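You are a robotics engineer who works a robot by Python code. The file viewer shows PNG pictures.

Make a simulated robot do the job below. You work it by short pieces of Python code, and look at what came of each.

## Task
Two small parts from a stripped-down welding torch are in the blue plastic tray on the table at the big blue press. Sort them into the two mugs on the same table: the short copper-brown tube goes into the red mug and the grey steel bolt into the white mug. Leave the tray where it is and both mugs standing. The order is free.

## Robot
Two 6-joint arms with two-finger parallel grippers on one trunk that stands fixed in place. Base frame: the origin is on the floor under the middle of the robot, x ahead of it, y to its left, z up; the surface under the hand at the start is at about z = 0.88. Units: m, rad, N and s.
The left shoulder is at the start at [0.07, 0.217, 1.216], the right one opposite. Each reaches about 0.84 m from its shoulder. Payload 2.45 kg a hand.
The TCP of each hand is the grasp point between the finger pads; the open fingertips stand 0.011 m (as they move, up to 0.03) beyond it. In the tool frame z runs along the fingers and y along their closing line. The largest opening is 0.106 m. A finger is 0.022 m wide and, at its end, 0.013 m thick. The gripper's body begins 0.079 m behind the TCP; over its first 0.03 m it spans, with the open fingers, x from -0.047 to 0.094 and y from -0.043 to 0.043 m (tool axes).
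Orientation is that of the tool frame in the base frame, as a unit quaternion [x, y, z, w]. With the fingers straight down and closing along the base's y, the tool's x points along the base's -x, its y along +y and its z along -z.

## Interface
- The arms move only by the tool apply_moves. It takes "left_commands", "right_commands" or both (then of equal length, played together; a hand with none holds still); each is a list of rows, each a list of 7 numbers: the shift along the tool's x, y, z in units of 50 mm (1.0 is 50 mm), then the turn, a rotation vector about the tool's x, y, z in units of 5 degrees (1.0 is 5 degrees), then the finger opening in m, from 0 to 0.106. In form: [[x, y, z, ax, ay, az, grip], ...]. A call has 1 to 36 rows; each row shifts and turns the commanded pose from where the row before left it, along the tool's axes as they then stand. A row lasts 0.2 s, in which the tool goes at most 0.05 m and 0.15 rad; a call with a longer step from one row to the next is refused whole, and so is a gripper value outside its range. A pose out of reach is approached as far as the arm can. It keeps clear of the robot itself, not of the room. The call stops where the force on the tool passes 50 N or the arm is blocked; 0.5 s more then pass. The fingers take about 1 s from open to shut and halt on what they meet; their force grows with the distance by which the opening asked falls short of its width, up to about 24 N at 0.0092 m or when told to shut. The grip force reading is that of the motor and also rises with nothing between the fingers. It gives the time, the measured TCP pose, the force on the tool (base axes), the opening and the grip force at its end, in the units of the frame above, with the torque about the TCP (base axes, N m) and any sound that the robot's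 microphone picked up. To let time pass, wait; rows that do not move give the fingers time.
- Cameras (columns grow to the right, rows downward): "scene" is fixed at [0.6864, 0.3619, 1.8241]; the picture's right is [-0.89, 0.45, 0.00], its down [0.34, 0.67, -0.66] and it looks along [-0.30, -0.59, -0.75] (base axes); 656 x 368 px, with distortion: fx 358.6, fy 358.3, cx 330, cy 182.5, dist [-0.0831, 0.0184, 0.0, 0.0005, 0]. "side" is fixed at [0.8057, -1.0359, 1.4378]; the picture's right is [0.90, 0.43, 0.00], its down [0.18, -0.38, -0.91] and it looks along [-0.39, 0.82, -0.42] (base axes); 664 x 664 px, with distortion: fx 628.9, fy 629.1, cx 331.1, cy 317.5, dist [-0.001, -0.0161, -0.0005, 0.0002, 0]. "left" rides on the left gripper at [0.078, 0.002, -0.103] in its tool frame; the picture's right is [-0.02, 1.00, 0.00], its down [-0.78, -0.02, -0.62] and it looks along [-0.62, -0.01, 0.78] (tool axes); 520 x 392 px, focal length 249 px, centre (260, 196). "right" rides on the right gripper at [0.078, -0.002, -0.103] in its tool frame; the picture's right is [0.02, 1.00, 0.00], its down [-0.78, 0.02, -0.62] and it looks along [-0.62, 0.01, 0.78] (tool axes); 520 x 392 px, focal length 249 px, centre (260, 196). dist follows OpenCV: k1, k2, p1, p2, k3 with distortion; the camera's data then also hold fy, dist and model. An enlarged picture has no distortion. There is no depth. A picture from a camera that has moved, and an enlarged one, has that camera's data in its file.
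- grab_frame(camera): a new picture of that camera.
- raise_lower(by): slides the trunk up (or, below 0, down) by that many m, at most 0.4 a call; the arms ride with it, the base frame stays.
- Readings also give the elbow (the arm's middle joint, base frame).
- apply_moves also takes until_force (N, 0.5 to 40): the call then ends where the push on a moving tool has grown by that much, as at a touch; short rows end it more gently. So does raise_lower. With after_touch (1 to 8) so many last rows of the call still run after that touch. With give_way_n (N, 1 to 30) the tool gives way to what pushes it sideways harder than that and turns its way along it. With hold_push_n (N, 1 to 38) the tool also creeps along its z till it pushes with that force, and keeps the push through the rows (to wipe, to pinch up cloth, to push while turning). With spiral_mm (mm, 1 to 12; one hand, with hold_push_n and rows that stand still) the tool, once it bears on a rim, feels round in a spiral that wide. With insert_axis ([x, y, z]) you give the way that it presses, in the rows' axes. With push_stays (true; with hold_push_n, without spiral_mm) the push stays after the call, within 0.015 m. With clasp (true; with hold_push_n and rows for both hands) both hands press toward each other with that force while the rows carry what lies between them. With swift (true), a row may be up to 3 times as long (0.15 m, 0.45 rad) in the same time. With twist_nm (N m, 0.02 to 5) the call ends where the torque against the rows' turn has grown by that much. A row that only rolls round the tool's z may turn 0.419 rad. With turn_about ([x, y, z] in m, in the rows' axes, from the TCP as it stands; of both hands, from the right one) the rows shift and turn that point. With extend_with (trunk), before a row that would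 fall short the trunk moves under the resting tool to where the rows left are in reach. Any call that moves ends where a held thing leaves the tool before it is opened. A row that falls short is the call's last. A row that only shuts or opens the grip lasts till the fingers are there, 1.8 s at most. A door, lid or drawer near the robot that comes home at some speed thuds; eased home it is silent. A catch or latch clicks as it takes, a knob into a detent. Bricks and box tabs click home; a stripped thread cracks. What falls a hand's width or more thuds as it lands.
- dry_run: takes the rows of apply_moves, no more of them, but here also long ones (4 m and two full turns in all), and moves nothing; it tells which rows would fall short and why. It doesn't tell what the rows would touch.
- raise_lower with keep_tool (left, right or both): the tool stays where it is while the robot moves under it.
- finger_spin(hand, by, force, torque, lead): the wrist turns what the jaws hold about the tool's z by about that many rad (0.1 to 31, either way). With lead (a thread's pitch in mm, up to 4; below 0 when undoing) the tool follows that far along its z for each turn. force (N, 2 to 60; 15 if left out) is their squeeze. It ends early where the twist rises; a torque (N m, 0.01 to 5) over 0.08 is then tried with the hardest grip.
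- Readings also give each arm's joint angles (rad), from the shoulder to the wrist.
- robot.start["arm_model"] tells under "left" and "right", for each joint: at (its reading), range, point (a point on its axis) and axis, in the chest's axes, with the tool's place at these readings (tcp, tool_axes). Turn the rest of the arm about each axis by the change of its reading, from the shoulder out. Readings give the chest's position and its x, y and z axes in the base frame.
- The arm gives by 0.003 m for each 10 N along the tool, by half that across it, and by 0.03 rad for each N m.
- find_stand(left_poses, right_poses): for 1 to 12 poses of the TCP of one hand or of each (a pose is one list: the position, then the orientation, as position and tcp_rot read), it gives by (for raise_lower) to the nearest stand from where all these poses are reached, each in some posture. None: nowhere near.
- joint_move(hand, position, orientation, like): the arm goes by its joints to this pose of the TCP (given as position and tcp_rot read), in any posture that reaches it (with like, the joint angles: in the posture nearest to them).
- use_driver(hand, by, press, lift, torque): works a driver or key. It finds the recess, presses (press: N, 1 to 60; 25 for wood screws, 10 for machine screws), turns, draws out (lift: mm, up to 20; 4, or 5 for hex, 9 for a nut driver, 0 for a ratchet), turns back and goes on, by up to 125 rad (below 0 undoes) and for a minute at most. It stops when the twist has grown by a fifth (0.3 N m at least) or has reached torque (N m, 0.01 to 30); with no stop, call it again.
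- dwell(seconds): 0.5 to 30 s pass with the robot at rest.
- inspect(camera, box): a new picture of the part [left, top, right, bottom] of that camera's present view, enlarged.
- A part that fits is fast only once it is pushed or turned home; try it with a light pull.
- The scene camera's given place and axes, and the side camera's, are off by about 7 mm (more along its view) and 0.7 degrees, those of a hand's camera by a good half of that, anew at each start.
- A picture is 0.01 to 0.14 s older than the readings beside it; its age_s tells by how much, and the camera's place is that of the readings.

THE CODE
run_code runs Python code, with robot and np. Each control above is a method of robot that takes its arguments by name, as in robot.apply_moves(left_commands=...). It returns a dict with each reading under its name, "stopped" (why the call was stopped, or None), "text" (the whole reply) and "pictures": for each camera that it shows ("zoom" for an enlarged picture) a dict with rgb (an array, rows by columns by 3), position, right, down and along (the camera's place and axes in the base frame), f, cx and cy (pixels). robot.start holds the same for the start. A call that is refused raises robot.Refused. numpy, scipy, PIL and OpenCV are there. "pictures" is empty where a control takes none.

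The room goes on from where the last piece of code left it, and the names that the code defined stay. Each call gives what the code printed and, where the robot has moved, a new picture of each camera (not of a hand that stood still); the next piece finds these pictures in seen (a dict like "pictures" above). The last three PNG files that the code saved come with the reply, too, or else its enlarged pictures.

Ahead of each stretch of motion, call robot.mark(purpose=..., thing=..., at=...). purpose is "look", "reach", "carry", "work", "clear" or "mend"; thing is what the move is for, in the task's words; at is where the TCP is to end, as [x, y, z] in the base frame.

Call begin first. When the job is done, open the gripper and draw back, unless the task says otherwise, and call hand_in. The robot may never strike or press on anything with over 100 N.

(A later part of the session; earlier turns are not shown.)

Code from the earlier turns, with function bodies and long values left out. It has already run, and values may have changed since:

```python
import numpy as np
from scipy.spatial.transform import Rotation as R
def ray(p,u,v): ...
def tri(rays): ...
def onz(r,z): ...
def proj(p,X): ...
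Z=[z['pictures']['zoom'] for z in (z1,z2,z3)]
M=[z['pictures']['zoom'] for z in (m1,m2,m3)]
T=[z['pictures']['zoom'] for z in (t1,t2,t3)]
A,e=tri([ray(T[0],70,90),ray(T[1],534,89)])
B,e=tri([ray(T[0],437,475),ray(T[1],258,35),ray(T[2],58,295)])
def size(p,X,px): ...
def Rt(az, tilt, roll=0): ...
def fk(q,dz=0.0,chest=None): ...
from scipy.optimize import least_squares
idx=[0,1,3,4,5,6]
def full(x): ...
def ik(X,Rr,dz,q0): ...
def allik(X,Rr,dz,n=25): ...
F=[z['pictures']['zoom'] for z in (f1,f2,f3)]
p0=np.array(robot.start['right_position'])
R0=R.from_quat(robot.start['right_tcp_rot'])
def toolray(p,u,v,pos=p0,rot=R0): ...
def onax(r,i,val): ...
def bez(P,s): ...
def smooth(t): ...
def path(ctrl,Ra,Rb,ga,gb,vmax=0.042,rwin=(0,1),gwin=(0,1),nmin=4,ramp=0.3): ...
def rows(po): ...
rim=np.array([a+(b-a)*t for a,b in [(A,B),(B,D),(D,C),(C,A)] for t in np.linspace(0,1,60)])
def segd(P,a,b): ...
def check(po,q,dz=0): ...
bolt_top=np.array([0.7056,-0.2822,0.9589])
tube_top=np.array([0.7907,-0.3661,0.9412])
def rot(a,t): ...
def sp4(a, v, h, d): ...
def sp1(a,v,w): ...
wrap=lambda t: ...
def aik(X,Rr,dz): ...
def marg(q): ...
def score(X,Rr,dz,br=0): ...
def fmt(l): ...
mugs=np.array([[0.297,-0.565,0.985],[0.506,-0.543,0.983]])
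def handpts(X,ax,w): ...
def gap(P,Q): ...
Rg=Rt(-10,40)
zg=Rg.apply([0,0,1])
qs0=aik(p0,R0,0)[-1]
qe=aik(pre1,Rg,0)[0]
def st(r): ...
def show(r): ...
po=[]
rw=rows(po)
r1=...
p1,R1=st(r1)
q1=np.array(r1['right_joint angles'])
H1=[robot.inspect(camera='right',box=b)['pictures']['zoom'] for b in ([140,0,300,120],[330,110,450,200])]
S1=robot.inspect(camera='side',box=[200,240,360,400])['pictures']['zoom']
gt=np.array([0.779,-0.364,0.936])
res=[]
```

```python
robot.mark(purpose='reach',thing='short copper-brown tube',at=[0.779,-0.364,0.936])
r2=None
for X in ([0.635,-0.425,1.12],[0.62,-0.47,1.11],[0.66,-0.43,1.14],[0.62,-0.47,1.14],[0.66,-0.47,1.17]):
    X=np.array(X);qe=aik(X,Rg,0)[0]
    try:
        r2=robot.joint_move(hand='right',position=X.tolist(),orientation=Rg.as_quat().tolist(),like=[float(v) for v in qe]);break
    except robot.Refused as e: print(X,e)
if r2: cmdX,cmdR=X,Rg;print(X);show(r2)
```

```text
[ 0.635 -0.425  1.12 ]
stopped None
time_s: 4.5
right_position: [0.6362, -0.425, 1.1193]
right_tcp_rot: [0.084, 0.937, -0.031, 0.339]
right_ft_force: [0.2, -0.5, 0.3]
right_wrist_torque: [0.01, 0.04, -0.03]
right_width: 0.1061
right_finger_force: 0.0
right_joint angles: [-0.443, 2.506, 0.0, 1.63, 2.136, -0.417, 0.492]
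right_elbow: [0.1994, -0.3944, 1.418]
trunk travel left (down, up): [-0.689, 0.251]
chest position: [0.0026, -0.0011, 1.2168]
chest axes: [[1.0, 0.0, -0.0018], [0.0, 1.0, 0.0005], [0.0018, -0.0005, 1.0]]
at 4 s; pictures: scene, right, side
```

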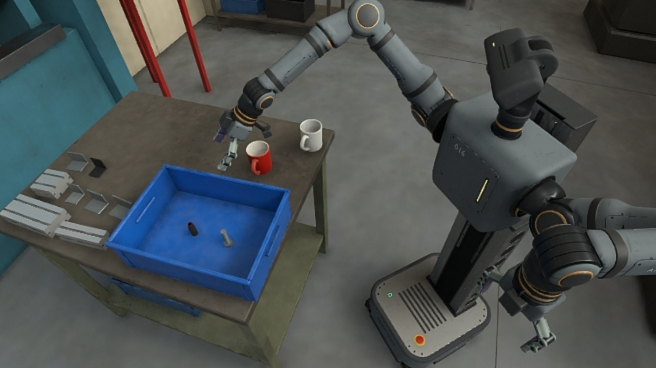

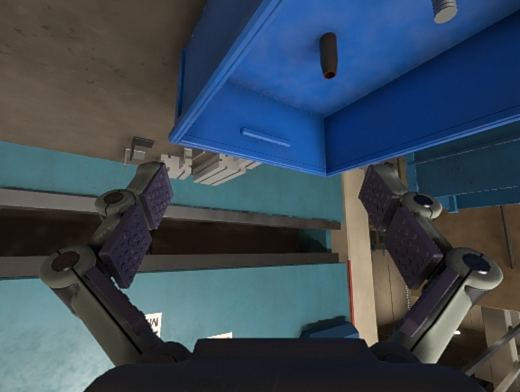

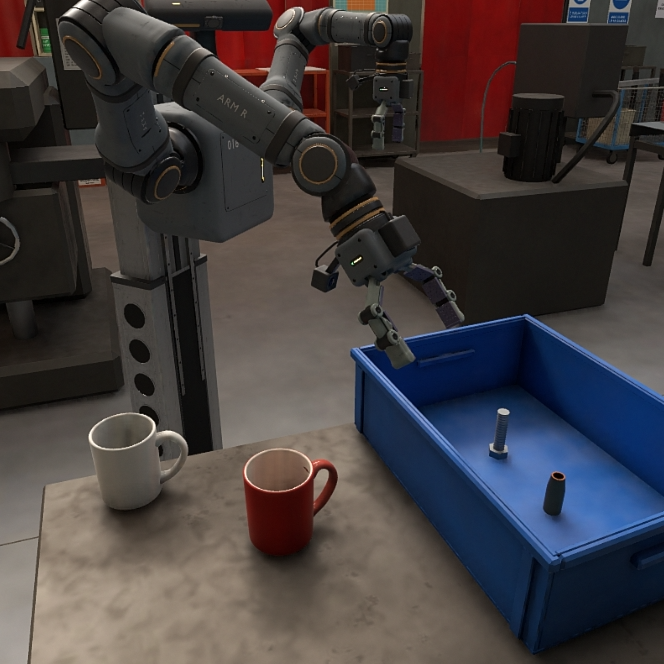

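```python
p2,R2=st(r2);q2=np.array(r2['right_joint angles'])
H2=[robot.inspect(camera='right',box=b)['pictures']['zoom'] for b in ([290,20,380,88],[400,0,490,68])]
res=[]
for x in (0.64,0.68,0.72,0.76,0.79,0.82):
  for y in (-0.33,-0.37,-0.41,-0.45,-0.49):
    for z in (1.08,1.12,1.16,1.2,1.25):
      for az,tilt in ((-10,40),(-10,55),(-35,40),(-35,55),(15,45)):
        Rr=Rt(az,tilt);s=aik([x,y,z],Rr,0)
        if not s or marg(s[0])<0.15 or s[-1][1]<2.62: continue
        q=s[0];Xs=[];g=1;ez=9
        for t in np.linspace(0,1,13):
            X,ax,P=fk(q2+(q-q2)*t);Xs.append(X);g=min(g,gap(handpts(X,ax,0.106),rim));ez=min(ez,P[3,2])
        Xs=np.array(Xs);L=np.linalg.norm(np.diff(Xs,axis=0),axis=1).sum()+np.linalg.norm(Xs[-1]-gt)
        dev=max(segd(X[None],Xs[0],Xs[-1]) for X in Xs)
        res.append((round(L,3),x,y,z,az,tilt,round(min(Xs[0,2],z)-Xs[:,2].min(),3),round(g,3),round(dev,3),round(ez,3),round(marg(q),2)))
print('L x y z az tilt sink gap dev elbowz margin')
ok=sorted(r_ for r_ in res if r_[6]<0.045 and r_[7]>0.035)
for r_ in ok[:25]: print([float(v) for v in r_])
print('highest elbow')
for r_ in sorted(ok,key=lambda r_:-r_[9])[:15]: print([float(v) for v in r_])
print('least dev')
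for r_ in sorted(ok,key=lambda r_:r_[8])[:10]: print([float(v) for v in r_])
```

```text
L x y z az tilt sink gap dev elbowz margin
[0.619, 0.64, -0.45, 1.16, -35.0, 55.0, 0.025, 0.082, 0.153, 1.048, 0.37]
[0.627, 0.68, -0.49, 1.08, -35.0, 55.0, 0.02, 0.037, 0.165, 1.036, 0.66]
[0.634, 0.68, -0.37, 1.16, -10.0, 55.0, 0.033, 0.064, 0.139, 1.048, 0.48]
[0.636, 0.64, -0.37, 1.2, -10.0, 55.0, 0.015, 0.084, 0.123, 1.061, 0.34]
[0.639, 0.64, -0.41, 1.16, -35.0, 55.0, 0.042, 0.058, 0.156, 1.034, 0.32]
[0.654, 0.72, -0.41, 1.12, -10.0, 55.0, 0.036, 0.058, 0.178, 1.054, 0.68]
[0.655, 0.68, -0.49, 1.12, -35.0, 55.0, 0.03, 0.072, 0.166, 1.053, 0.59]
[0.665, 0.64, -0.45, 1.12, -35.0, 40.0, 0.04, 0.064, 0.179, 1.062, 0.23]
[0.673, 0.64, -0.45, 1.2, -35.0, 55.0, 0.001, 0.103, 0.165, 1.066, 0.31]
[0.682, 0.64, -0.33, 1.2, -10.0, 55.0, 0.034, 0.062, 0.122, 1.045, 0.27]
[0.683, 0.68, -0.41, 1.12, -10.0, 40.0, 0.039, 0.055, 0.193, 1.072, 0.35]
[0.69, 0.68, -0.45, 1.16, -35.0, 55.0, 0.022, 0.081, 0.192, 1.056, 0.46]
[0.69, 0.68, -0.37, 1.2, -10.0, 55.0, 0.009, 0.091, 0.147, 1.065, 0.41]
[0.692, 0.64, -0.41, 1.2, -35.0, 55.0, 0.019, 0.087, 0.161, 1.052, 0.26]
[0.698, 0.68, -0.49, 1.16, -35.0, 55.0, 0.008, 0.1, 0.173, 1.07, 0.52]
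[0.7, 0.68, -0.41, 1.16, -35.0, 55.0, 0.039, 0.062, 0.184, 1.044, 0.42]
[0.701, 0.64, -0.33, 1.2, 15.0, 45.0, 0.002, 0.1, 0.139, 1.086, 0.2]
[0.703, 0.72, -0.41, 1.16, -10.0, 55.0, 0.015, 0.086, 0.185, 1.069, 0.61]
[0.711, 0.72, -0.37, 1.16, -10.0, 55.0, 0.029, 0.066, 0.17, 1.057, 0.56]
[0.713, 0.68, -0.33, 1.16, 15.0, 45.0, 0.025, 0.072, 0.158, 1.075, 0.33]
[0.715, 0.64, -0.37, 1.25, -10.0, 55.0, 0.0, 0.103, 0.137, 1.083, 0.24]
[0.716, 0.64, -0.45, 1.16, -35.0, 40.0, 0.018, 0.092, 0.191, 1.08, 0.16]
[0.725, 0.68, -0.33, 1.2, -10.0, 55.0, 0.028, 0.067, 0.141, 1.052, 0.36]
[0.726, 0.64, -0.37, 1.2, -35.0, 55.0, 0.036, 0.065, 0.158, 1.039, 0.23]
[0.739, 0.68, -0.41, 1.16, -10.0, 40.0, 0.018, 0.084, 0.203, 1.089, 0.28]
highest elbow
[1.333, 0.76, -0.45, 1.2, 15.0, 45.0, 0.0, 0.103, 0.43, 1.168, 0.3]
[1.327, 0.76, -0.41, 1.25, 15.0, 45.0, 0.0, 0.103, 0.4, 1.163, 0.41]
[1.331, 0.79, -0.49, 1.25, -10.0, 55.0, 0.0, 0.103, 0.406, 1.159, 0.45]
[1.128, 0.72, -0.45, 1.25, 15.0, 45.0, 0.0, 0.103, 0.336, 1.158, 0.41]
[1.187, 0.72, -0.49, 1.25, -10.0, 40.0, 0.0, 0.103, 0.341, 1.158, 0.45]
[1.415, 0.79, -0.33, 1.25, 15.0, 45.0, 0.0, 0.103, 0.392, 1.152, 0.35]
[1.219, 0.72, -0.49, 1.25, -35.0, 40.0, 0.0, 0.103, 0.353, 1.149, 0.44]
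[1.226, 0.76, -0.49, 1.16, -10.0, 40.0, 0.023, 0.098, 0.399, 1.149, 0.47]
[1.419, 0.79, -0.49, 1.25, -35.0, 55.0, 0.0, 0.103, 0.433, 1.149, 0.37]
[1.167, 0.76, -0.45, 1.16, 15.0, 45.0, 0.014, 0.101, 0.381, 1.148, 0.5]
[1.281, 0.76, -0.41, 1.25, -10.0, 40.0, 0.0, 0.103, 0.377, 1.148, 0.52]
[1.306, 0.79, -0.37, 1.2, 15.0, 45.0, 0.014, 0.101, 0.386, 1.148, 0.4]
[1.489, 0.79, -0.33, 1.25, -10.0, 40.0, 0.026, 0.103, 0.412, 1.148, 0.28]
[1.202, 0.76, -0.37, 1.25, 15.0, 45.0, 0.0, 0.103, 0.336, 1.146, 0.48]
[1.417, 0.76, -0.41, 1.25, -35.0, 40.0, 0.025, 0.103, 0.417, 1.146, 0.38]
least dev
[0.682, 0.64, -0.33, 1.2, -10.0, 55.0, 0.034, 0.062, 0.122, 1.045, 0.27]
[0.636, 0.64, -0.37, 1.2, -10.0, 55.0, 0.015, 0.084, 0.123, 1.061, 0.34]
[0.755, 0.64, -0.33, 1.25, -10.0, 55.0, 0.006, 0.095, 0.13, 1.069, 0.19]
[0.715, 0.64, -0.37, 1.25, -10.0, 55.0, 0.0, 0.103, 0.137, 1.083, 0.24]
[0.634, 0.68, -0.37, 1.16, -10.0, 55.0, 0.033, 0.064, 0.139, 1.048, 0.48]
[0.701, 0.64, -0.33, 1.2, 15.0, 45.0, 0.002, 0.1, 0.139, 1.086, 0.2]
[0.725, 0.68, -0.33, 1.2, -10.0, 55.0, 0.028, 0.067, 0.141, 1.052, 0.36]
[0.69, 0.68, -0.37, 1.2, -10.0, 55.0, 0.009, 0.091, 0.147, 1.065, 0.41]
[0.619, 0.64, -0.45, 1.16, -35.0, 55.0, 0.025, 0.082, 0.153, 1.048, 0.37]
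[0.806, 0.68, -0.33, 1.25, -10.0, 55.0, 0.0, 0.099, 0.154, 1.072, 0.29]
at 4 s; pictures: 110_zoom.png, 111_zoom.png
```

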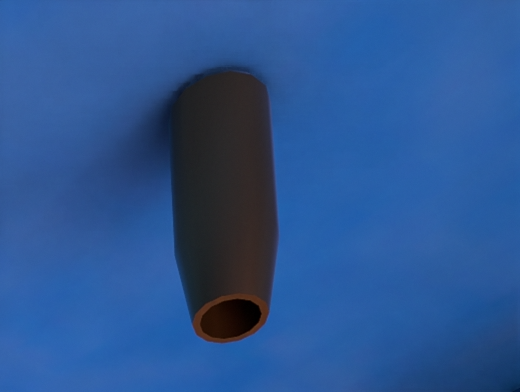

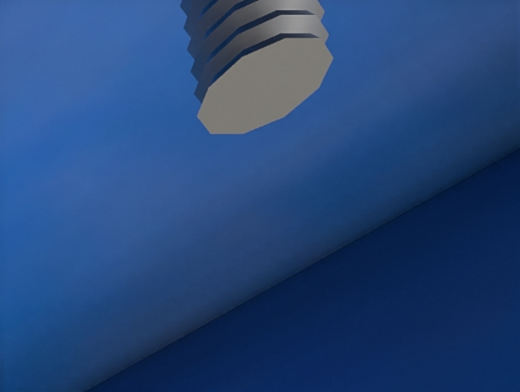

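```python
robot.mark(purpose='reach',thing='short copper-brown tube',at=[0.779,-0.364,0.936])
r3=None
cands=[c for c in ok if c[7]>0.055 and c[8]<0.19 and c[3]>=1.12]
for c in cands[:22]:
    X=np.array(c[1:4]);Rr=Rt(c[4],c[5]);qe=aik(X,Rr,0)[0]
    try:
        r3=robot.joint_move(hand='right',position=X.tolist(),orientation=Rr.as_quat().tolist(),like=[float(v) for v in qe]);break
    except robot.Refused as e: print(X,c[4:6],e)
if r3: cmdX,cmdR=X,Rr;print(c);show(r3)
```

```text
[ 0.64 -0.45  1.16] (-35, 55) it found no way there; nothing moved
[ 0.68 -0.37  1.16] (-10, 55) it found no way there; nothing moved
[ 0.64 -0.37  1.2 ] (-10, 55) it found no way there; nothing moved
[ 0.64 -0.41  1.16] (-35, 55) it found no way there; nothing moved
[ 0.72 -0.41  1.12] (-10, 55) it found no way there; nothing moved
[ 0.68 -0.49  1.12] (-35, 55) it found no way there; nothing moved
[ 0.64 -0.45  1.12] (-35, 40) it found no way there; nothing moved
[ 0.64 -0.45  1.2 ] (-35, 55) it found no way there; nothing moved
[ 0.64 -0.33  1.2 ] (-10, 55) it found no way there; nothing moved
[ 0.68 -0.37  1.2 ] (-10, 55) it found no way there; nothing moved
[ 0.64 -0.41  1.2 ] (-35, 55) it found no way there; nothing moved
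[ 0.68 -0.49  1.16] (-35, 55) it found no way there; nothing moved
[ 0.68 -0.41  1.16] (-35, 55) it found no way there; nothing moved
[ 0.64 -0.33  1.2 ] (15, 45) it found no way there; nothing moved
[ 0.72 -0.41  1.16] (-10, 55) it found no way there; nothing moved
[ 0.72 -0.37  1.16] (-10, 55) it found no way there; nothing moved
[ 0.68 -0.33  1.16] (15, 45) it found no way there; nothing moved
[ 0.64 -0.37  1.25] (-10, 55) it found no way there; nothing moved
[ 0.68 -0.33  1.2 ] (-10, 55) it found no way there; nothing moved
[ 0.64 -0.37  1.2 ] (-35, 55) it found no way there; nothing moved
[ 0.68 -0.37  1.16] (-10, 40) it found no way there; nothing moved
[ 0.64 -0.33  1.25] (-10, 55) it found no way there; nothing moved
at 4 s; pictures: scene, side
```

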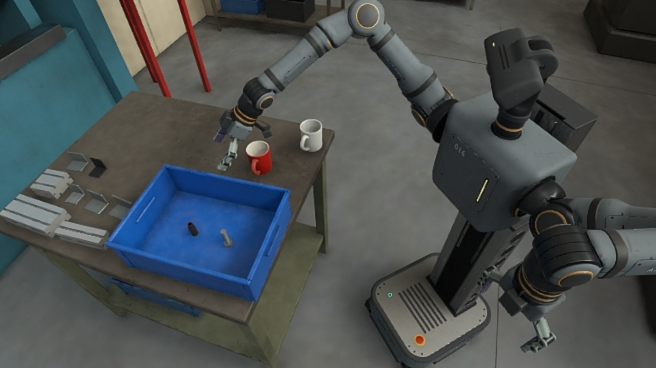

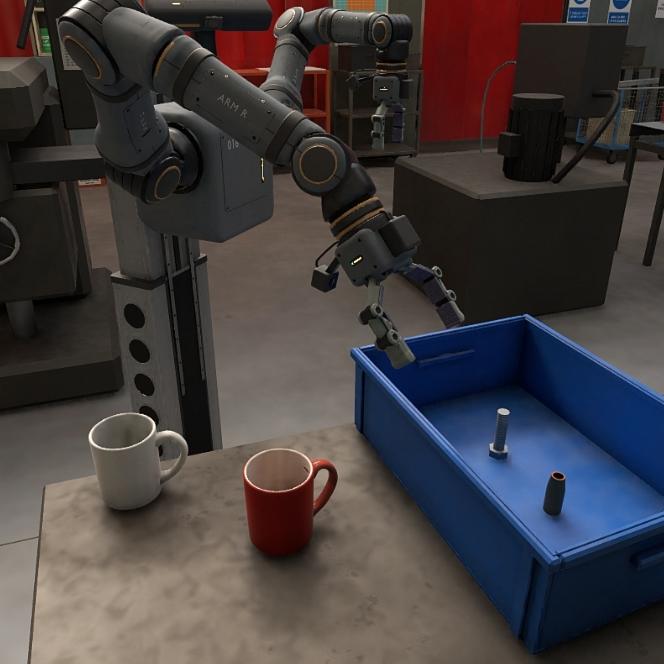

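```python
import time
for X,Rr in (([1.4,-0.4,1.2],Rg),([0.68,-0.37,1.2],Rt(-10,55))):
    t0=time.time()
    try: r3=robot.joint_move(hand='right',position=X,orientation=Rr.as_quat().tolist());show(r3)
    except robot.Refused as e: print(X,e,time.time()-t0)
for r in (robot.start,r1,r2):
    X,ax,P=fk(r['right_joint angles']);p,Rr=st(r);print(X-p,(R.from_matrix(ax)*Rr.inv()).as_rotvec(),P[3]-r['right_elbow'])
```

```text
[1.4, -0.4, 1.2] it found no way there; nothing moved 0.3276960849761963
[0.68, -0.37, 1.2] it found no way there; nothing moved 0.08514904975891113
[-0.002  -0.      0.0019] [ 0.0003 -0.0023  0.0005] [0.     0.001  0.0011]
[-0.0027  0.0005  0.0038] [-0.0002 -0.0037 -0.0019] [ 0.0018 -0.0017  0.0008]
[-0.0032  0.0001  0.0045] [-0.0002 -0.0039  0.0008] [0.0004 0.0005 0.003 ]
at 4 s; pictures: scene, side
```

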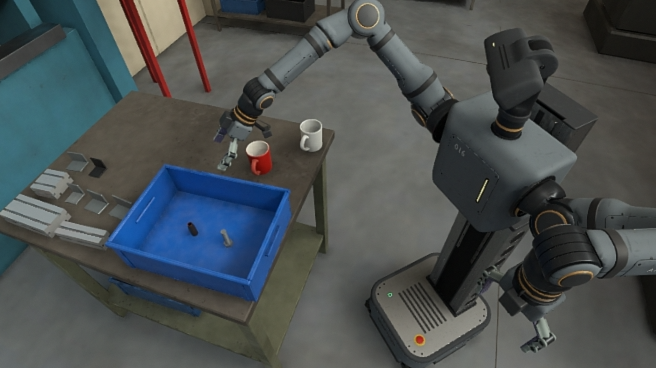

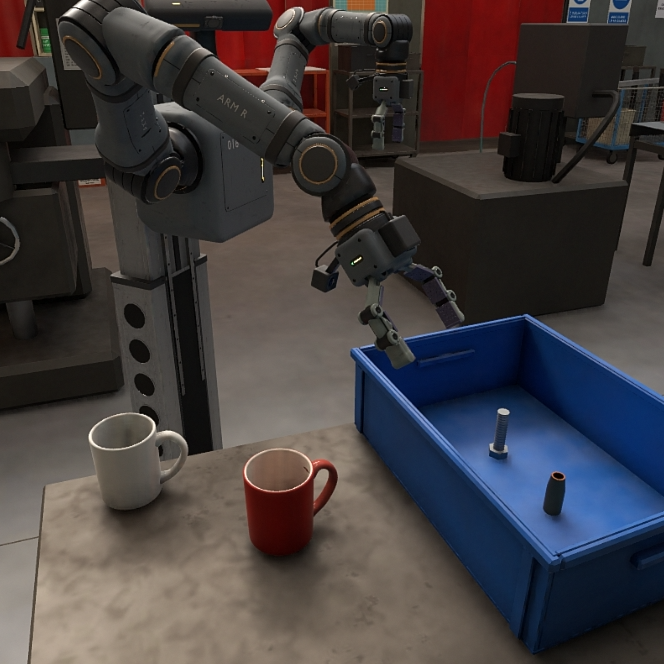

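```python
from scipy.optimize import minimize
via=np.array([0.68,-0.36,1.08])
def evalq(q):
    Xs=[];Rs=[];g=1;ez=9;low=9
    for t in np.linspace(0,1,9):
        X,ax,P=fk(q2+(q-q2)*t);Xs.append(X);Rs.append(ax);H=handpts(X,ax,0.106);low=min(low,H[:,2].min());ez=min(ez,P[3,2])
    Xs=np.array(Xs);Rs=R.from_matrix(np.array(Rs))
    L=np.linalg.norm(np.diff(Xs,axis=0),axis=1).sum()+np.linalg.norm(Xs[-1]-via)
    a=(Rs[:-1].inv()*Rs[1:]).magnitude().sum()+(Rs[-1].inv()*Rg).magnitude()
    return L,a,min(Xs[0,2],Xs[-1,2])-Xs[:,2].min(),low,ez,Xs,Rs
sol={}
for q1t in (1.3,1.15,1.0):
    mk=lambda x:np.array([x[0],q1t,0,x[1],x[2],x[3],x[4]])
    def cost(x):
        L,a,s,low,ez,Xs,Rs=evalq(mk(x))
        return L+0.12*a+300*max(0,s-0.02)**2+300*max(0,1.085-low)**2+300*max(0,1.165-ez)**2+3*max(0,-1.6-x[3])**2
    o=minimize(cost,[0.4,1.7,1.2,-1.4,0.1],method='BFGS');q=mk(o.x);L,a,s,low,ez,Xs,Rs=evalq(q);sol[q1t]=q
    print(q.round(2),'L %.3f ang %.2f sink %.3f low %.3f elbow %.3f'%(L,a,s,low,ez),Rs[-1].as_matrix()[:,2].round(2));print(Xs.round(3))
```

```text
[ 0.43  1.3   0.    1.86  1.14 -1.37  0.43] L 0.325 ang 0.22 sink 0.000 low 1.106 elbow 1.157 [ 0.68 -0.08 -0.73]
[[ 0.633 -0.425  1.124]
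 [ 0.607 -0.455  1.132]
 [ 0.584 -0.476  1.135]
 [ 0.566 -0.489  1.134]
 [ 0.554 -0.495  1.132]
 [ 0.548 -0.495  1.13 ]
 [ 0.548 -0.489  1.131]
 [ 0.552 -0.477  1.136]
 [ 0.559 -0.461  1.146]]
[ 0.8   1.15  0.    1.72  1.11 -1.63  0.24] L 0.461 ang 0.32 sink 0.000 low 1.106 elbow 1.153 [ 0.72 -0.05 -0.7 ]
[[ 0.633 -0.425  1.124]
 [ 0.607 -0.465  1.154]
 [ 0.581 -0.496  1.173]
 [ 0.561 -0.517  1.185]
 [ 0.547 -0.528  1.191]
 [ 0.541 -0.53   1.196]
 [ 0.541 -0.523  1.204]
 [ 0.547 -0.507  1.217]
 [ 0.554 -0.483  1.238]]
[ 1.    1.    0.    1.56  0.99 -1.65  0.1 ] L 0.558 ang 0.59 sink 0.000 low 1.106 elbow 1.155 [ 0.79 -0.01 -0.61]
[[ 0.633 -0.425  1.124]
 [ 0.609 -0.476  1.17 ]
 [ 0.584 -0.517  1.199]
 [ 0.563 -0.547  1.216]
 [ 0.551 -0.563  1.224]
 [ 0.548 -0.567  1.229]
 [ 0.556 -0.556  1.238]
 [ 0.569 -0.532  1.255]
 [ 0.582 -0.496  1.284]]
at 4 s; pictures: none, as the robot has not moved
```

```python
qt=np.array([0.40,1.31,0,1.86,1.15,-1.37,0.43]);X,ax,P=fk(qt);Rr=R.from_matrix(ax);X=X+[0.003,0,-0.003];print(X,P[3])
robot.mark(purpose='mend',thing='arm posture for reaching the short copper-brown tube',at=X.tolist())
r3=robot.joint_move(hand='right',position=X.tolist(),orientation=Rr.as_quat().tolist(),like=qt.tolist());cmdX,cmdR=X,Rr;show(r3)
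```

```text
[ 0.5577 -0.4617  1.1301] [ 0.1275 -0.5047  1.1582]
stopped None
time_s: 7.1
right_position: [0.5585, -0.4612, 1.1308]
right_tcp_rot: [0.072, 0.935, -0.017, 0.348]
right_ft_force: [-0.6, 0.1, -0.5]
right_wrist_torque: [0.01, 0.02, -0.03]
right_width: 0.1061
right_finger_force: 0.1
right_joint angles: [0.421, 1.278, 0.0, 1.852, 1.131, -1.396, 0.412]
right_elbow: [0.1323, -0.5003, 1.1506]
trunk travel left (down, up): [-0.689, 0.251]
chest position: [0.0024, 0.0008, 1.2165]
chest axes: [[1.0, 0.0, -0.0019], [0.0, 1.0, 0.0005], [0.0019, -0.0005, 1.0]]
at 7 s; pictures: scene, right, side
```

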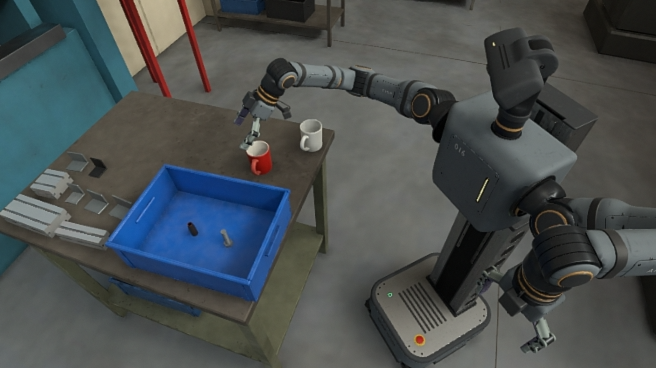

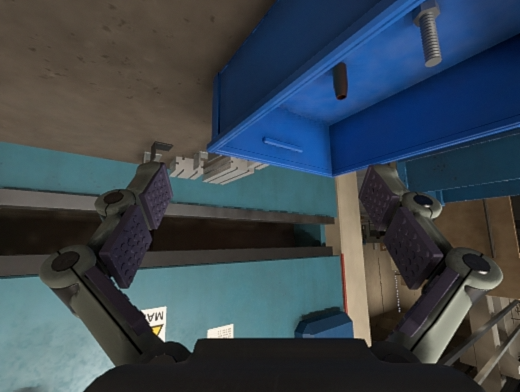

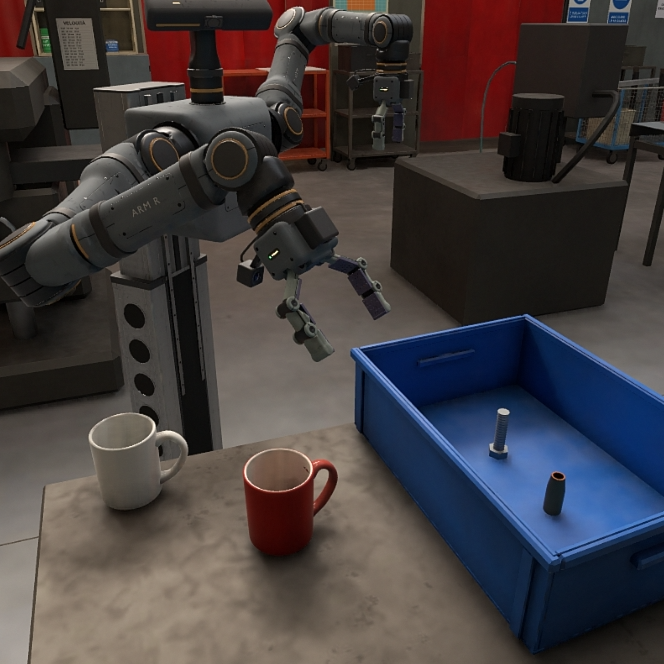

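```python
p3,R3=st(r3)
H3=[robot.inspect(camera='right',box=b)['pictures']['zoom'] for b in ([300,50,380,110],[385,5,475,73])]
S3=robot.inspect(camera='side',box=[260,230,400,370])['pictures']['zoom']
```

```text
at 7 s; pictures: 140_zoom.png, 141_zoom.png, 142_zoom.png
```

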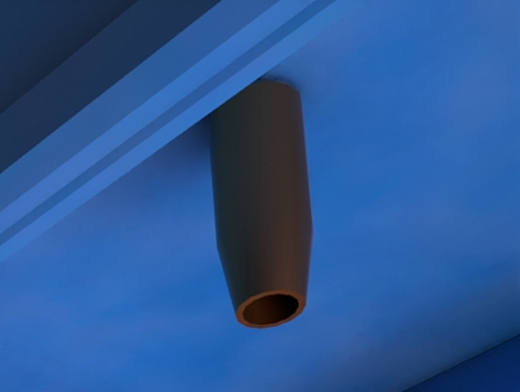

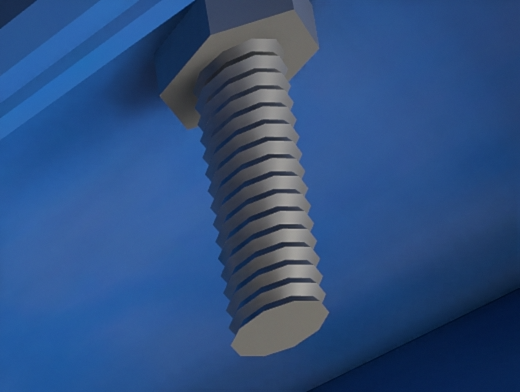

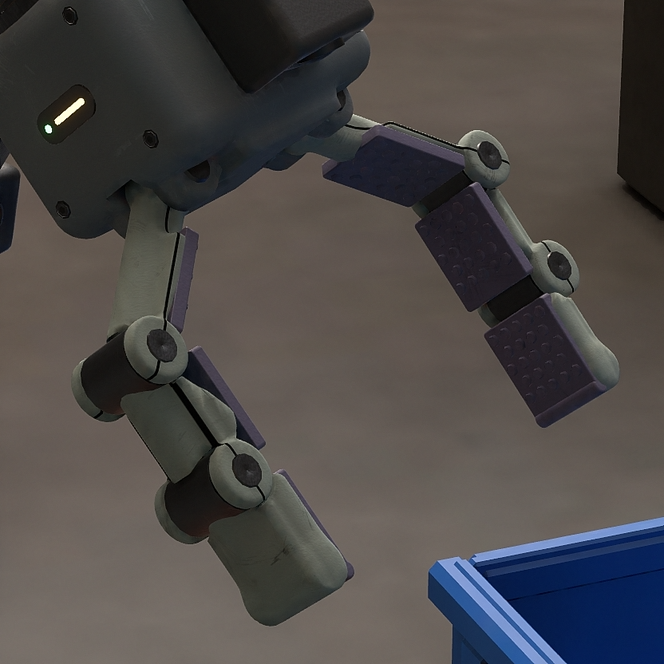

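```python
# (camera, picture, point name, uv, sigma in rad, pose for tool points)
obs=[]
def ob(cam,p,name,uv,sig=0.0008,pose=None): obs.append((cam,p,name,np.array(uv,float),sig,pose))
ob('side',Z[0],'bolt',(206,102));ob('scene',Z[1],'bolt',(413,193));ob('side',Z[0],'tube',(465.5,406));ob('scene',Z[1],'tube',(204,149))
for p,n,uv in [(Z[2],'bolt',(375,214)),(Z[2],'tube',(144,298.5)),(H1[1],'bolt',(431,227)),(H1[1],'tube',(88,329.5)),(H2[0],'tube',(230.5,318)),(H2[1],'bolt',(265,86)),(H3[0],'tube',(270.5,309)),(H3[1],'bolt',(280,328.5))]: ob('hand',p,n,uv,0.002)
ob('side',M[0],'red',(495,306),0.0015);ob('scene',M[1],'red',(168,192),0.001);ob('hand',M[2],'red',(277,329),0.004)
ob('side',M[0],'white',(124.5,215),0.0015);ob('scene',M[1],'white',(433.5,82.5),0.001)
ob('side',T[0],'B',(437,475),0.004);ob('scene',T[1],'B',(258,35),0.003);ob('hand',T[2],'B',(58,295),0.006)
ob('side',T[0],'A',(70,90),0.004);ob('scene',T[1],'A',(534,89),0.003)
for p,pose,uvs in [(F[2],(p0,R0),[(258,432),(276,545),(548,316),(555,418),(481,512),(538,521)]),(S1,(p1,R1),[(259,385),(307,509),(548,206),(584,315),(530,443),(596,434)]),(S3,(p3,R3),[(162,344),(246,469),(489,154),(559,265),(541,427),(604,391)])]:
    for n,uv in zip([('j2',-1,-1),('j1',-1,-1),('j2',-1,1),('j1',-1,1),('tip',1,1),('tip',-1,1)],uvs): ob('side',p,n,uv,0.0012,pose)
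for p,n,uv in [(F[0],('j1',1,-1),(202,102)),(F[0],('j2',1,-1),(117,215)),(F[1],('j1',1,1),(347,107)),(F[1],('j2',1,1),(442,218)),(F[0],('tip',1,-1),(292,42)),(F[0],('tip',-1,-1),(308,99)),(F[1],('tip',1,1),(250,46)),(F[1],('tip',-1,1),(232,102))]: ob('hand',p,n,uv,0.003,(p0,R0))
pts0={'bolt':bolt_top,'tube':tube_top,'red':np.array([0.506,-0.543,0.982]),'white':np.array([0.297,-0.565,0.985]),'A':A,'B':B}
def corr(p,c):
    Mx=R.from_matrix(np.array([p['right'],p['down'],p['along']]).T).as_matrix();o=np.array(p['position'])+Mx@c[:3];Mx=Mx@R.from_rotvec(c[3:]).as_matrix()
    d=dict(p);d.update(position=o,right=Mx[:,0],down=Mx[:,1],along=Mx[:,2]);return d
def ba():
    names=list(pts0)
    def un(x):
        return {'side':x[0:6],'scene':x[6:12],'hand':x[12:18]},{'j1':x[18:21],'j2':x[21:24],'tip':x[24:27]},{n:x[27+3*i:30+3*i] for i,n in enumerate(names)}
    def f(x):
        C_,Fg,P_=un(x);r=[]
        for cam,p,n,uv,sig,pose in obs:
            X=P_[n] if isinstance(n,str) else pose[0]+pose[1].apply(Fg[n[0]]*[n[1],n[2],1])
            r+=list((proj(corr(p,C_[cam]),X)-uv)/p['f']/sig)
        for c,s in (('side',1),('scene',1),('hand',0.55)): r+=list(C_[c]/(s*np.array([0.005,0.005,0.009,0.009,0.009,0.009])))
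        r+=list((Fg['tip']-[0.0105,0.053,0.011])/[0.001,0.001,0.002])
        return np.array(r)
    x0=np.r_[np.zeros(18),0.014,0.064,-0.023,0.014,0.064,-0.055,0.011,0.053,0.011,np.concatenate([pts0[n] for n in names])]
    s=least_squares(f,x0,x_scale=0.001);sd=np.sqrt(np.diag(np.linalg.inv(s.jac.T@s.jac)))
    print('rms',np.sqrt((s.fun**2).mean()),'max',np.abs(s.fun).max())
    for a,b in zip(un(s.x),un(sd)):
        for k in a: print(k,a[k],'+-',b[k])
    return un(s.x),s
(CC,FG,PP),s_=ba();print(s_.fun.round(1))
```

```text
rms 0.573521328957918 max 1.3508770360349638
side [ 0.0017  0.0052  0.0046 -0.0012 -0.0001 -0.0005] +- [0.0024 0.0026 0.0018 0.0034 0.0033 0.0018]
scene [ 0.0012  0.0011 -0.0035 -0.0089  0.002   0.0122] +- [0.0042 0.0044 0.0046 0.0039 0.0037 0.0048]
hand [-0.0037 -0.0005 -0.0017 -0.0016  0.0047  0.0064] +- [0.0003 0.0008 0.0007 0.0026 0.0021 0.0014]
j1 [ 0.0123  0.0664 -0.0214] +- [0.0004 0.0004 0.0011]
j2 [ 0.0121  0.0673 -0.0537] +- [0.0005 0.0005 0.001 ]
tip [0.0108 0.0541 0.0095] +- [0.0002 0.0003 0.0011]
bolt [ 0.7085 -0.2799  0.9541] +- [0.0013 0.001  0.0014]
tube [ 0.7936 -0.3655  0.9376] +- [0.0014 0.0008 0.0014]
red [ 0.5057 -0.5404  0.9737] +- [0.0012 0.0012 0.0018]
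white [ 0.2937 -0.5591  0.9746] +- [0.002  0.0019 0.0024]
A [ 0.4888 -0.2927  1.0058] +- [0.0027 0.0038 0.0036]
B [ 0.8078 -0.5797  1.0038] +- [0.0021 0.0023 0.0025]
[-0.   0.1  0.4  0.2  0.2 -0.5 -0.6 -0.3  0.4  0.1  0.2  0.5 -0.7  0.5
 -0.8  0.1 -0.3 -0.8 -0.5 -0.2  0.8 -0.4  0.9  0.1 -0.5  0.3  0.6  0.2
  0.2  1.3 -0.1 -0.1 -0.1  0.1 -0.3  0.4 -0.2 -0.3  0.7  0.3 -0.2 -0.1
 -0.1  0.1  0.2 -0.8  0.1 -0.3  0.8  0.4  0.5  0.   0.3 -0.3 -0.2 -0.1
  0.4  1.3  0.6  1.2  0.6  0.6  0.4  0.8  0.4  0.9 -0.7  0.9 -0.9 -0.5
 -0.1 -0.5 -0.3 -0.7 -0.1 -0.8 -0.4 -0.9 -1.3 -1.   0.   0.3 -0.2 -0.
 -0.1  0.4 -0.5  0.2  0.8 -0.7 -0.3 -0.2  0.6 -0.4 -0.2 -0.1  0.3  1.
  0.5 -0.1 -0.  -0.1  0.2  0.2 -0.4 -1.   0.2  1.4 -1.3 -0.2 -0.4 -0.3
  0.9  1.3  0.3  1.1 -0.8]
at 7 s; pictures: none, as the robot has not moved
```

```python
tube_top,bolt_top=PP['tube'].copy(),PP['bolt'].copy()
gt=np.array([tube_top[0],tube_top[1],0.917])-0.018*zg
boltpts=np.array([bolt_top-[0,0,h] for h in np.linspace(0,0.07,15)])
def check(po,dz=0,extra=None):
    for X,Rr,g in po:
        s=aik(X,Rr,dz)
        if not s: print(X,'NO IK');continue
        q=s[0];P=fk(q,dz)[2];H=handpts(X,Rr.as_matrix(),g)
        print(X.round(3),'g %.3f'%g,q[idx].round(2),'rim: arm %.3f hand %.3f | mug arm %.3f | low %.3f'%(segd(rim,P[4],P[5])-0.04,gap(H,rim),segd(mugs,P[3],P[5])-0.09,H[:,2].min()),extra(X,Rr,H) if extra else '')
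po=path([cmdX,np.array([0.63,-0.385,1.125]),gt-0.15*zg,gt],cmdR,Rg,0.106,0.055,rwin=(0,0.6),gwin=(0.05,0.55),vmax=0.036,ramp=0.35)
check(po,0,lambda X,Rr,H:'bolt %.3f'%(gap(H,boltpts)-0.009))
print(robot.dry_run(right_commands=rows(po))['text'])
```

```text
[ 0.558 -0.462  1.13 ] g 0.106 [ 0.42  1.27  1.85  1.12 -1.39  0.42] rim: arm 0.281 hand 0.103 | mug arm 0.143 | low 1.111 bolt 0.234
[ 0.561 -0.458  1.13 ] g 0.106 [ 0.45  1.21  1.85  1.07 -1.44  0.4 ] rim: arm 0.277 hand 0.102 | mug arm 0.132 | low 1.110 bolt 0.231
[ 0.568 -0.451  1.129] g 0.106 [ 0.51  1.1   1.84  0.99 -1.51  0.37] rim: arm 0.265 hand 0.099 | mug arm 0.113 | low 1.109 bolt 0.222
[ 0.582 -0.437  1.125] g 0.100 [ 0.58  0.95  1.82  0.85 -1.61  0.33] rim: arm 0.239 hand 0.096 | mug arm 0.093 | low 1.106 bolt 0.207
[ 0.602 -0.418  1.117] g 0.092 [ 0.65  0.77  1.78  0.69 -1.68  0.27] rim: arm 0.200 hand 0.090 | mug arm 0.088 | low 1.098 bolt 0.185
[ 0.626 -0.399  1.102] g 0.081 [ 0.69  0.62  1.72  0.52 -1.69  0.21] rim: arm 0.159 hand 0.075 | mug arm 0.104 | low 1.083 bolt 0.156
[ 0.651 -0.383  1.082] g 0.071 [ 0.72  0.49  1.65  0.39 -1.66  0.16] rim: arm 0.124 hand 0.053 | mug arm 0.126 | low 1.064 bolt 0.125
[ 0.674 -0.372  1.059] g 0.060 [ 0.73  0.4   1.55  0.29 -1.59  0.12] rim: arm 0.096 hand 0.038 | mug arm 0.147 | low 1.027 bolt 0.082
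[ 0.697 -0.365  1.033] g 0.055 [ 0.75  0.34  1.44  0.23 -1.51  0.1 ] rim: arm 0.073 hand 0.040 | mug arm 0.163 | low 1.001 bolt 0.057
[ 0.72  -0.361  1.007] g 0.055 [ 0.78  0.3   1.31  0.19 -1.4   0.08] rim: arm 0.053 hand 0.022 | mug arm 0.171 | low 0.975 bolt 0.045
[ 0.742 -0.36   0.98 ] g 0.055 [ 0.82  0.26  1.16  0.16 -1.29  0.06] rim: arm 0.036 hand 0.022 | mug arm 0.166 | low 0.948 bolt 0.037
[ 0.76  -0.361  0.958] g 0.055 [ 0.87  0.24  1.    0.14 -1.18  0.04] rim: arm 0.025 hand 0.042 | mug arm 0.162 | low 0.926 bolt 0.036
[ 0.772 -0.362  0.943] g 0.055 [ 0.92  0.23  0.87  0.13 -1.1   0.02] rim: arm 0.020 hand 0.044 | mug arm 0.160 | low 0.911 bolt 0.029
[ 0.779 -0.363  0.934] g 0.055 [ 0.95  0.22  0.78  0.12 -1.05  0.02] rim: arm 0.019 hand 0.044 | mug arm 0.159 | low 0.902 bolt 0.024
[ 0.782 -0.364  0.931] g 0.055 [ 0.97  0.22  0.74  0.12 -1.02  0.01] rim: arm 0.019 hand 0.045 | mug arm 0.159 | low 0.899 bolt 0.023
every row is in reach
at 7 s; pictures: scene, side
```

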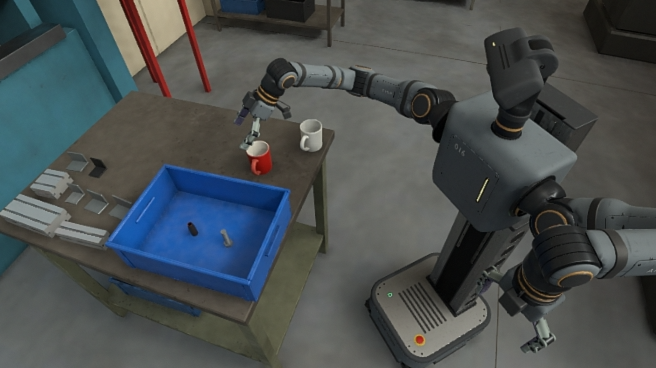

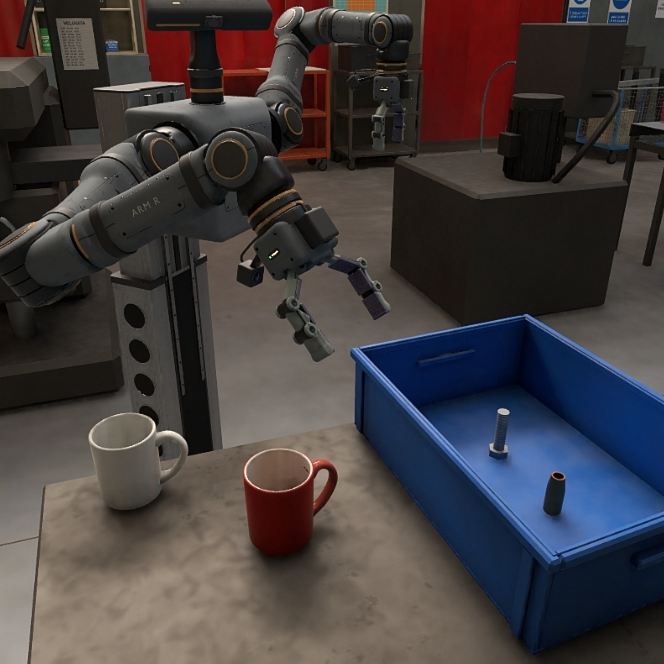

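```python
Rg=Rt(-10,39);zg=Rg.apply([0,0,1]);gt=np.array([tube_top[0],tube_top[1],0.917])-0.018*zg
po=path([cmdX,np.array([0.64,-0.38,1.128]),gt+[-0.055,0.012,0.115],gt],cmdR,Rg,0.106,0.055,rwin=(0,0.6),gwin=(0.05,0.5),vmax=0.034,ramp=0.4)
check(po,0,lambda X,Rr,H:'bolt %.3f'%(gap(H,boltpts)-0.009))
d=robot.dry_run(right_commands=rows(po))['text'];print(d)
def go(po,extra=(),**kw):
    global cmdX,cmdR
    r=robot.apply_moves(right_commands=rows(po)+list(extra),**kw);cmdX,cmdR=po[-1][0],po[-1][1];show(r)
    p,Rr=st(r);print('err',p-cmdX,(Rr*cmdR.inv()).as_rotvec());return r
if d.startswith('every') and min(gap(handpts(X,Rr.as_matrix(),g),rim) for X,Rr,g in po)>0.03:
    robot.mark(purpose='reach',thing='short copper-brown tube',at=gt.tolist())
    r4=go(po)
```

```text
[ 0.558 -0.462  1.13 ] g 0.106 [ 0.42  1.27  1.85  1.12 -1.39  0.42] rim: arm 0.281 hand 0.103 | mug arm 0.143 | low 1.111 bolt 0.234
[ 0.561 -0.459  1.13 ] g 0.106 [ 0.45  1.22  1.85  1.08 -1.43  0.4 ] rim: arm 0.277 hand 0.102 | mug arm 0.133 | low 1.111 bolt 0.231
[ 0.566 -0.454  1.13 ] g 0.106 [ 0.49  1.14  1.84  1.01 -1.49  0.38] rim: arm 0.269 hand 0.101 | mug arm 0.119 | low 1.110 bolt 0.226
[ 0.576 -0.445  1.128] g 0.103 [ 0.56  1.02  1.82  0.91 -1.57  0.34] rim: arm 0.252 hand 0.099 | mug arm 0.100 | low 1.109 bolt 0.216
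[ 0.591 -0.432  1.125] g 0.097 [ 0.63  0.87  1.79  0.78 -1.65  0.29] rim: arm 0.224 hand 0.095 | mug arm 0.088 | low 1.106 bolt 0.201
[ 0.612 -0.416  1.118] g 0.088 [ 0.69  0.72  1.74  0.63 -1.7   0.23] rim: arm 0.188 hand 0.092 | mug arm 0.092 | low 1.099 bolt 0.180
[ 0.636 -0.4    1.106] g 0.077 [ 0.74  0.58  1.67  0.48 -1.7   0.17] rim: arm 0.152 hand 0.077 | mug arm 0.111 | low 1.087 bolt 0.156
[ 0.661 -0.386  1.089] g 0.066 [ 0.77  0.47  1.58  0.36 -1.67  0.13] rim: arm 0.121 hand 0.048 | mug arm 0.134 | low 1.056 bolt 0.115
[ 0.685 -0.376  1.068] g 0.055 [ 0.8   0.39  1.48  0.28 -1.6   0.1 ] rim: arm 0.096 hand 0.049 | mug arm 0.154 | low 1.036 bolt 0.091
[ 0.708 -0.368  1.045] g 0.055 [ 0.82  0.33  1.36  0.22 -1.52  0.07] rim: arm 0.077 hand 0.053 | mug arm 0.169 | low 1.013 bolt 0.069
[ 0.729 -0.363  1.02 ] g 0.055 [ 0.85  0.29  1.24  0.18 -1.42  0.06] rim: arm 0.060 hand 0.036 | mug arm 0.176 | low 0.988 bolt 0.057
[ 0.747 -0.361  0.994] g 0.055 [ 0.87  0.26  1.11  0.15 -1.32  0.05] rim: arm 0.045 hand 0.027 | mug arm 0.172 | low 0.962 bolt 0.049
[ 0.761 -0.361  0.971] g 0.055 [ 0.91  0.24  0.99  0.13 -1.22  0.03] rim: arm 0.035 hand 0.035 | mug arm 0.168 | low 0.939 bolt 0.045
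[ 0.771 -0.362  0.953] g 0.055 [ 0.94  0.23  0.88  0.13 -1.14  0.02] rim: arm 0.028 hand 0.049 | mug arm 0.165 | low 0.921 bolt 0.038
[ 0.777 -0.363  0.941] g 0.055 [ 0.96  0.23  0.79  0.12 -1.09  0.02] rim: arm 0.025 hand 0.048 | mug arm 0.163 | low 0.909 bolt 0.029
[ 0.781 -0.363  0.935] g 0.055 [ 0.98  0.22  0.74  0.12 -1.05  0.01] rim: arm 0.023 hand 0.047 | mug arm 0.162 | low 0.902 bolt 0.025
[ 0.782 -0.364  0.931] g 0.055 [ 0.99  0.22  0.71  0.12 -1.03  0.01] rim: arm 0.023 hand 0.047 | mug arm 0.161 | low 0.899 bolt 0.024
every row is in reach
at 7 s; pictures: scene, side
```

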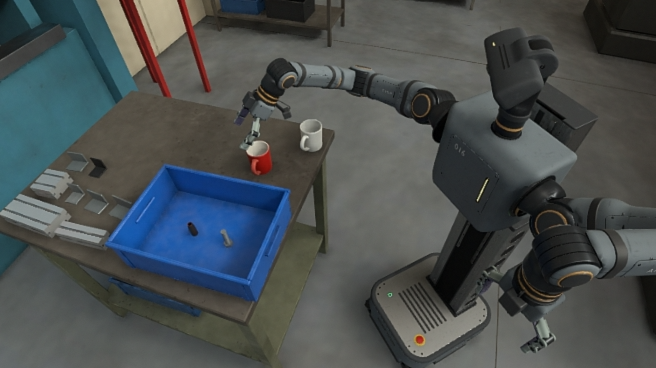

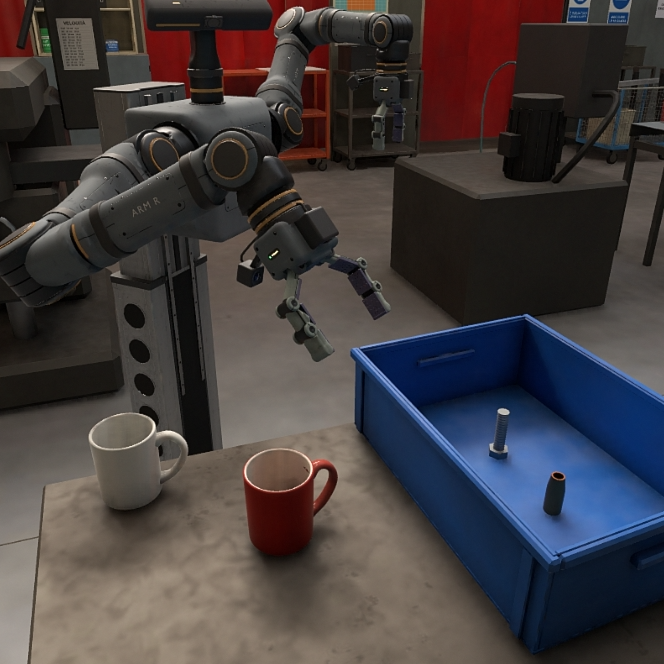

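```python
po=path([cmdX,np.array([0.65,-0.375,1.128]),gt+[-0.025,0.008,0.125],gt],cmdR,Rg,0.106,0.055,rwin=(0,0.6),gwin=(0.05,0.5),vmax=0.036,ramp=0.4)
g_=min(gap(handpts(X,Rr.as_matrix(),g),rim) for X,Rr,g in po)
d=robot.dry_run(right_commands=rows(po))['text'];print(d,g_)
if d.startswith('every') and g_>0.03:
    robot.mark(purpose='reach',thing='short copper-brown tube',at=gt.tolist())
    r4=go(po)
    H4=robot.inspect(camera='right',box=[170,110,350,245])['pictures']['zoom']
    S4=robot.inspect(camera='side',box=[450,400,610,560])['pictures']['zoom']
```

```text
every row is in reach 0.03578297645604178
stopped None
time_s: 11.5
right_position: [0.7833, -0.3641, 0.9308]
right_tcp_rot: [0.081, 0.94, -0.028, 0.331]
right_ft_force: [0.1, -1.1, -0.2]
right_wrist_torque: [0.0, 0.0, -0.01]
right_width: 0.0546
right_finger_force: 0.1
right_joint angles: [0.981, 0.225, 0.0, 0.735, 0.124, -1.045, 0.003]
right_elbow: [0.3265, -0.2824, 1.0828]
right joints allow a turn about the tool's z of: [2.967, -2.967]
trunk travel left (down, up): [-0.689, 0.251]
chest position: [0.004, 0.0, 1.2168]
chest axes: [[1.0, 0.0, -0.0028], [0.0, 1.0, -0.0002], [0.0028, 0.0002, 1.0]]
err [ 0.0009 -0.0005 -0.0002] [0.0016 0.0034 0.003 ]
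at 11 s; pictures: scene, right, side, 149_zoom.png, 150_zoom.png
```

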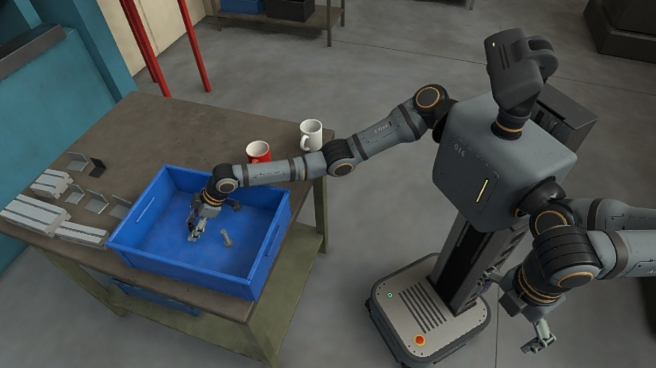

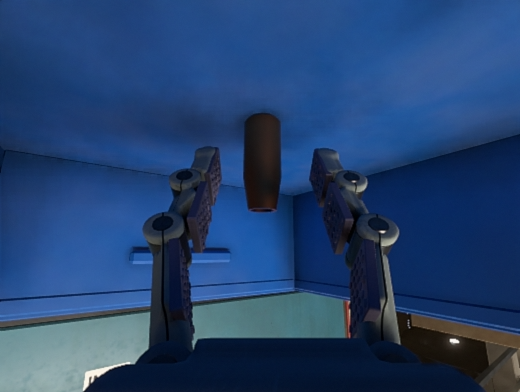

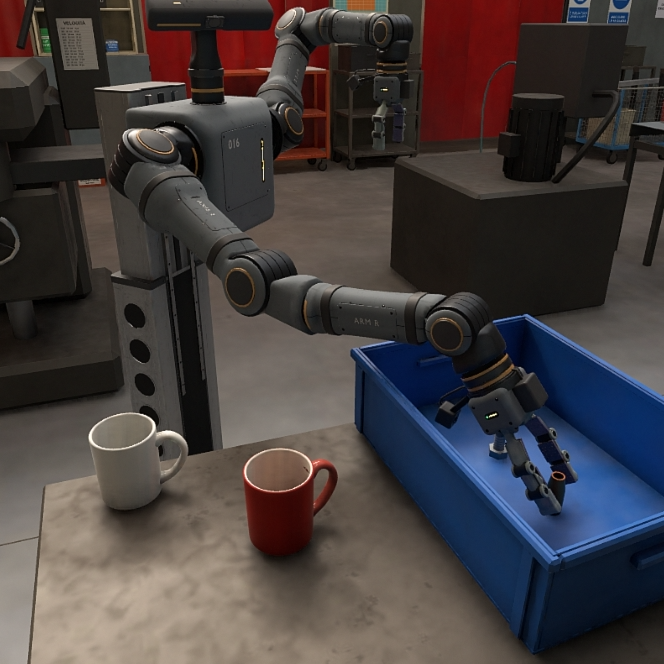

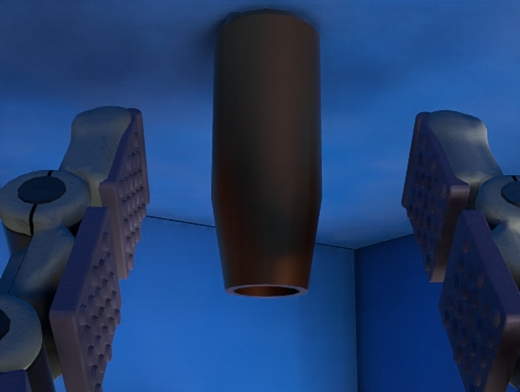

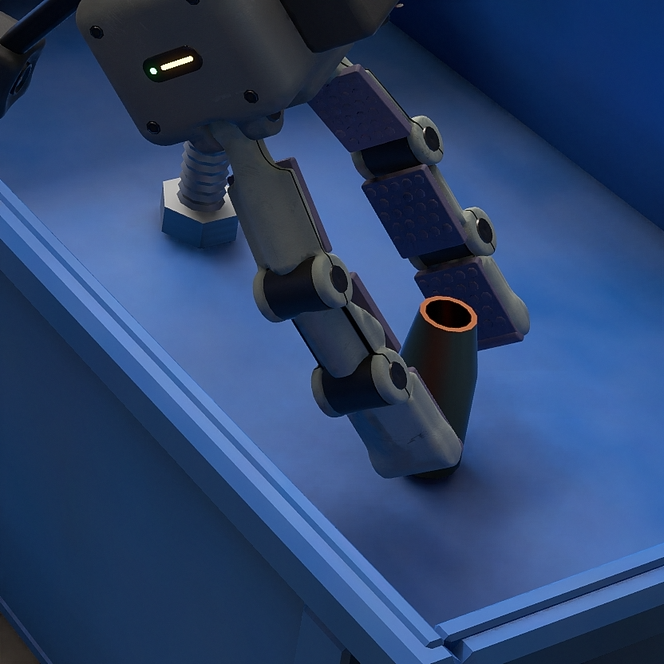

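```python
p4,R4=st(r4)
h=corr(H4,CC['hand']);s=corr(S4,CC['side'])
X,e=tri([ray(h,266,290.5),ray(s,448,314)]);print(X,e,'tool',R4.inv().apply(X-p4),'grasp pt',R4.inv().apply(np.r_[X[:2],0.917]-p4))
for n,a,b in [('tip -x y+',(402,205),(520,341))]:
    X,e=tri([ray(h,*a),ray(s,*b)]);print(n,R4.inv().apply(X-p4),e)
for n,uv,x in [('L+',(141,110),0.0108),('L-',(149,203),-0.0108),('R+',(417,113),0.0108),('R-',(402,205),-0.0108),('j1L',(42,190),0.0123)]:
    print(n,onax(toolray(h,*uv,p4,R4),0,x))
for n,uv in [('j1 y-',(398,375)),('j1 y+',(484,231)),('j2 y-',(339,279)),('j2 y+',(432,138))]: print(n,onax(toolray(s,*uv,p4,R4),0,-0.0123))
```

```text
[ 0.7937 -0.367   0.9391] [0.0008, 0.0008] tool [-0.0136 -0.0011  0.0002] grasp pt [ 0.0003 -0.0011  0.0175]
tip -x y+ [-0.0118  0.0292  0.0276] [0.0011, 0.0011]
L+ [ 0.0108 -0.0257  0.0252]
L- [-0.0108 -0.0256  0.024 ]
R+ [0.0108 0.0293 0.0259]
R- [-0.0108  0.0292  0.0246]
j1L [ 0.0123 -0.038  -0.0056]
j1 y- [-0.0123 -0.039  -0.0028]
j1 y+ [-0.0123  0.0413 -0.0024]
j2 y- [-0.0123 -0.0398 -0.0347]
j2 y+ [-0.0123  0.043  -0.0344]
at 11 s; pictures: none, as the robot has not moved
```

```python
tgt=cmdX+cmdR.apply([0,-0.0015,0])
robot.mark(purpose='reach',thing='short copper-brown tube',at=tgt.tolist())
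r5=go([(cmdX,cmdR,0.055),((cmdX+tgt)/2,cmdR,0.043),(tgt,cmdR,0.032),(tgt,cmdR,0.01)])
H5=robot.inspect(camera='right',box=[170,100,350,235])['pictures']['zoom']
S5=robot.inspect(camera='side',box=[480,430,610,560])['pictures']['zoom']
```

```text
stopped None
time_s: 13.1
right_position: [0.7829, -0.3651, 0.9299]
right_tcp_rot: [0.08, 0.94, -0.029, 0.33]
right_ft_force: [0.1, 0.6, -0.6]
right_wrist_torque: [-0.03, 0.05, -0.02]
right_width: 0.0216
right_finger_force: 23.5
right_joint angles: [0.983, 0.229, 0.0, 0.733, 0.126, -1.049, 0.0]
right_elbow: [0.3302, -0.2838, 1.0826]
right joints allow a turn about the tool's z of: [2.967, -2.967]
trunk travel left (down, up): [-0.689, 0.251]
chest position: [0.004, 0.0, 1.2168]
chest axes: [[1.0, 0.0, -0.0028], [0.0, 1.0, -0.0003], [0.0028, 0.0003, 1.0]]
err [ 0.0007 -0.0001 -0.0011] [-0.0008  0.0055  0.0041]
at 13 s; pictures: scene, right, side, 153_zoom.png, 154_zoom.png
```

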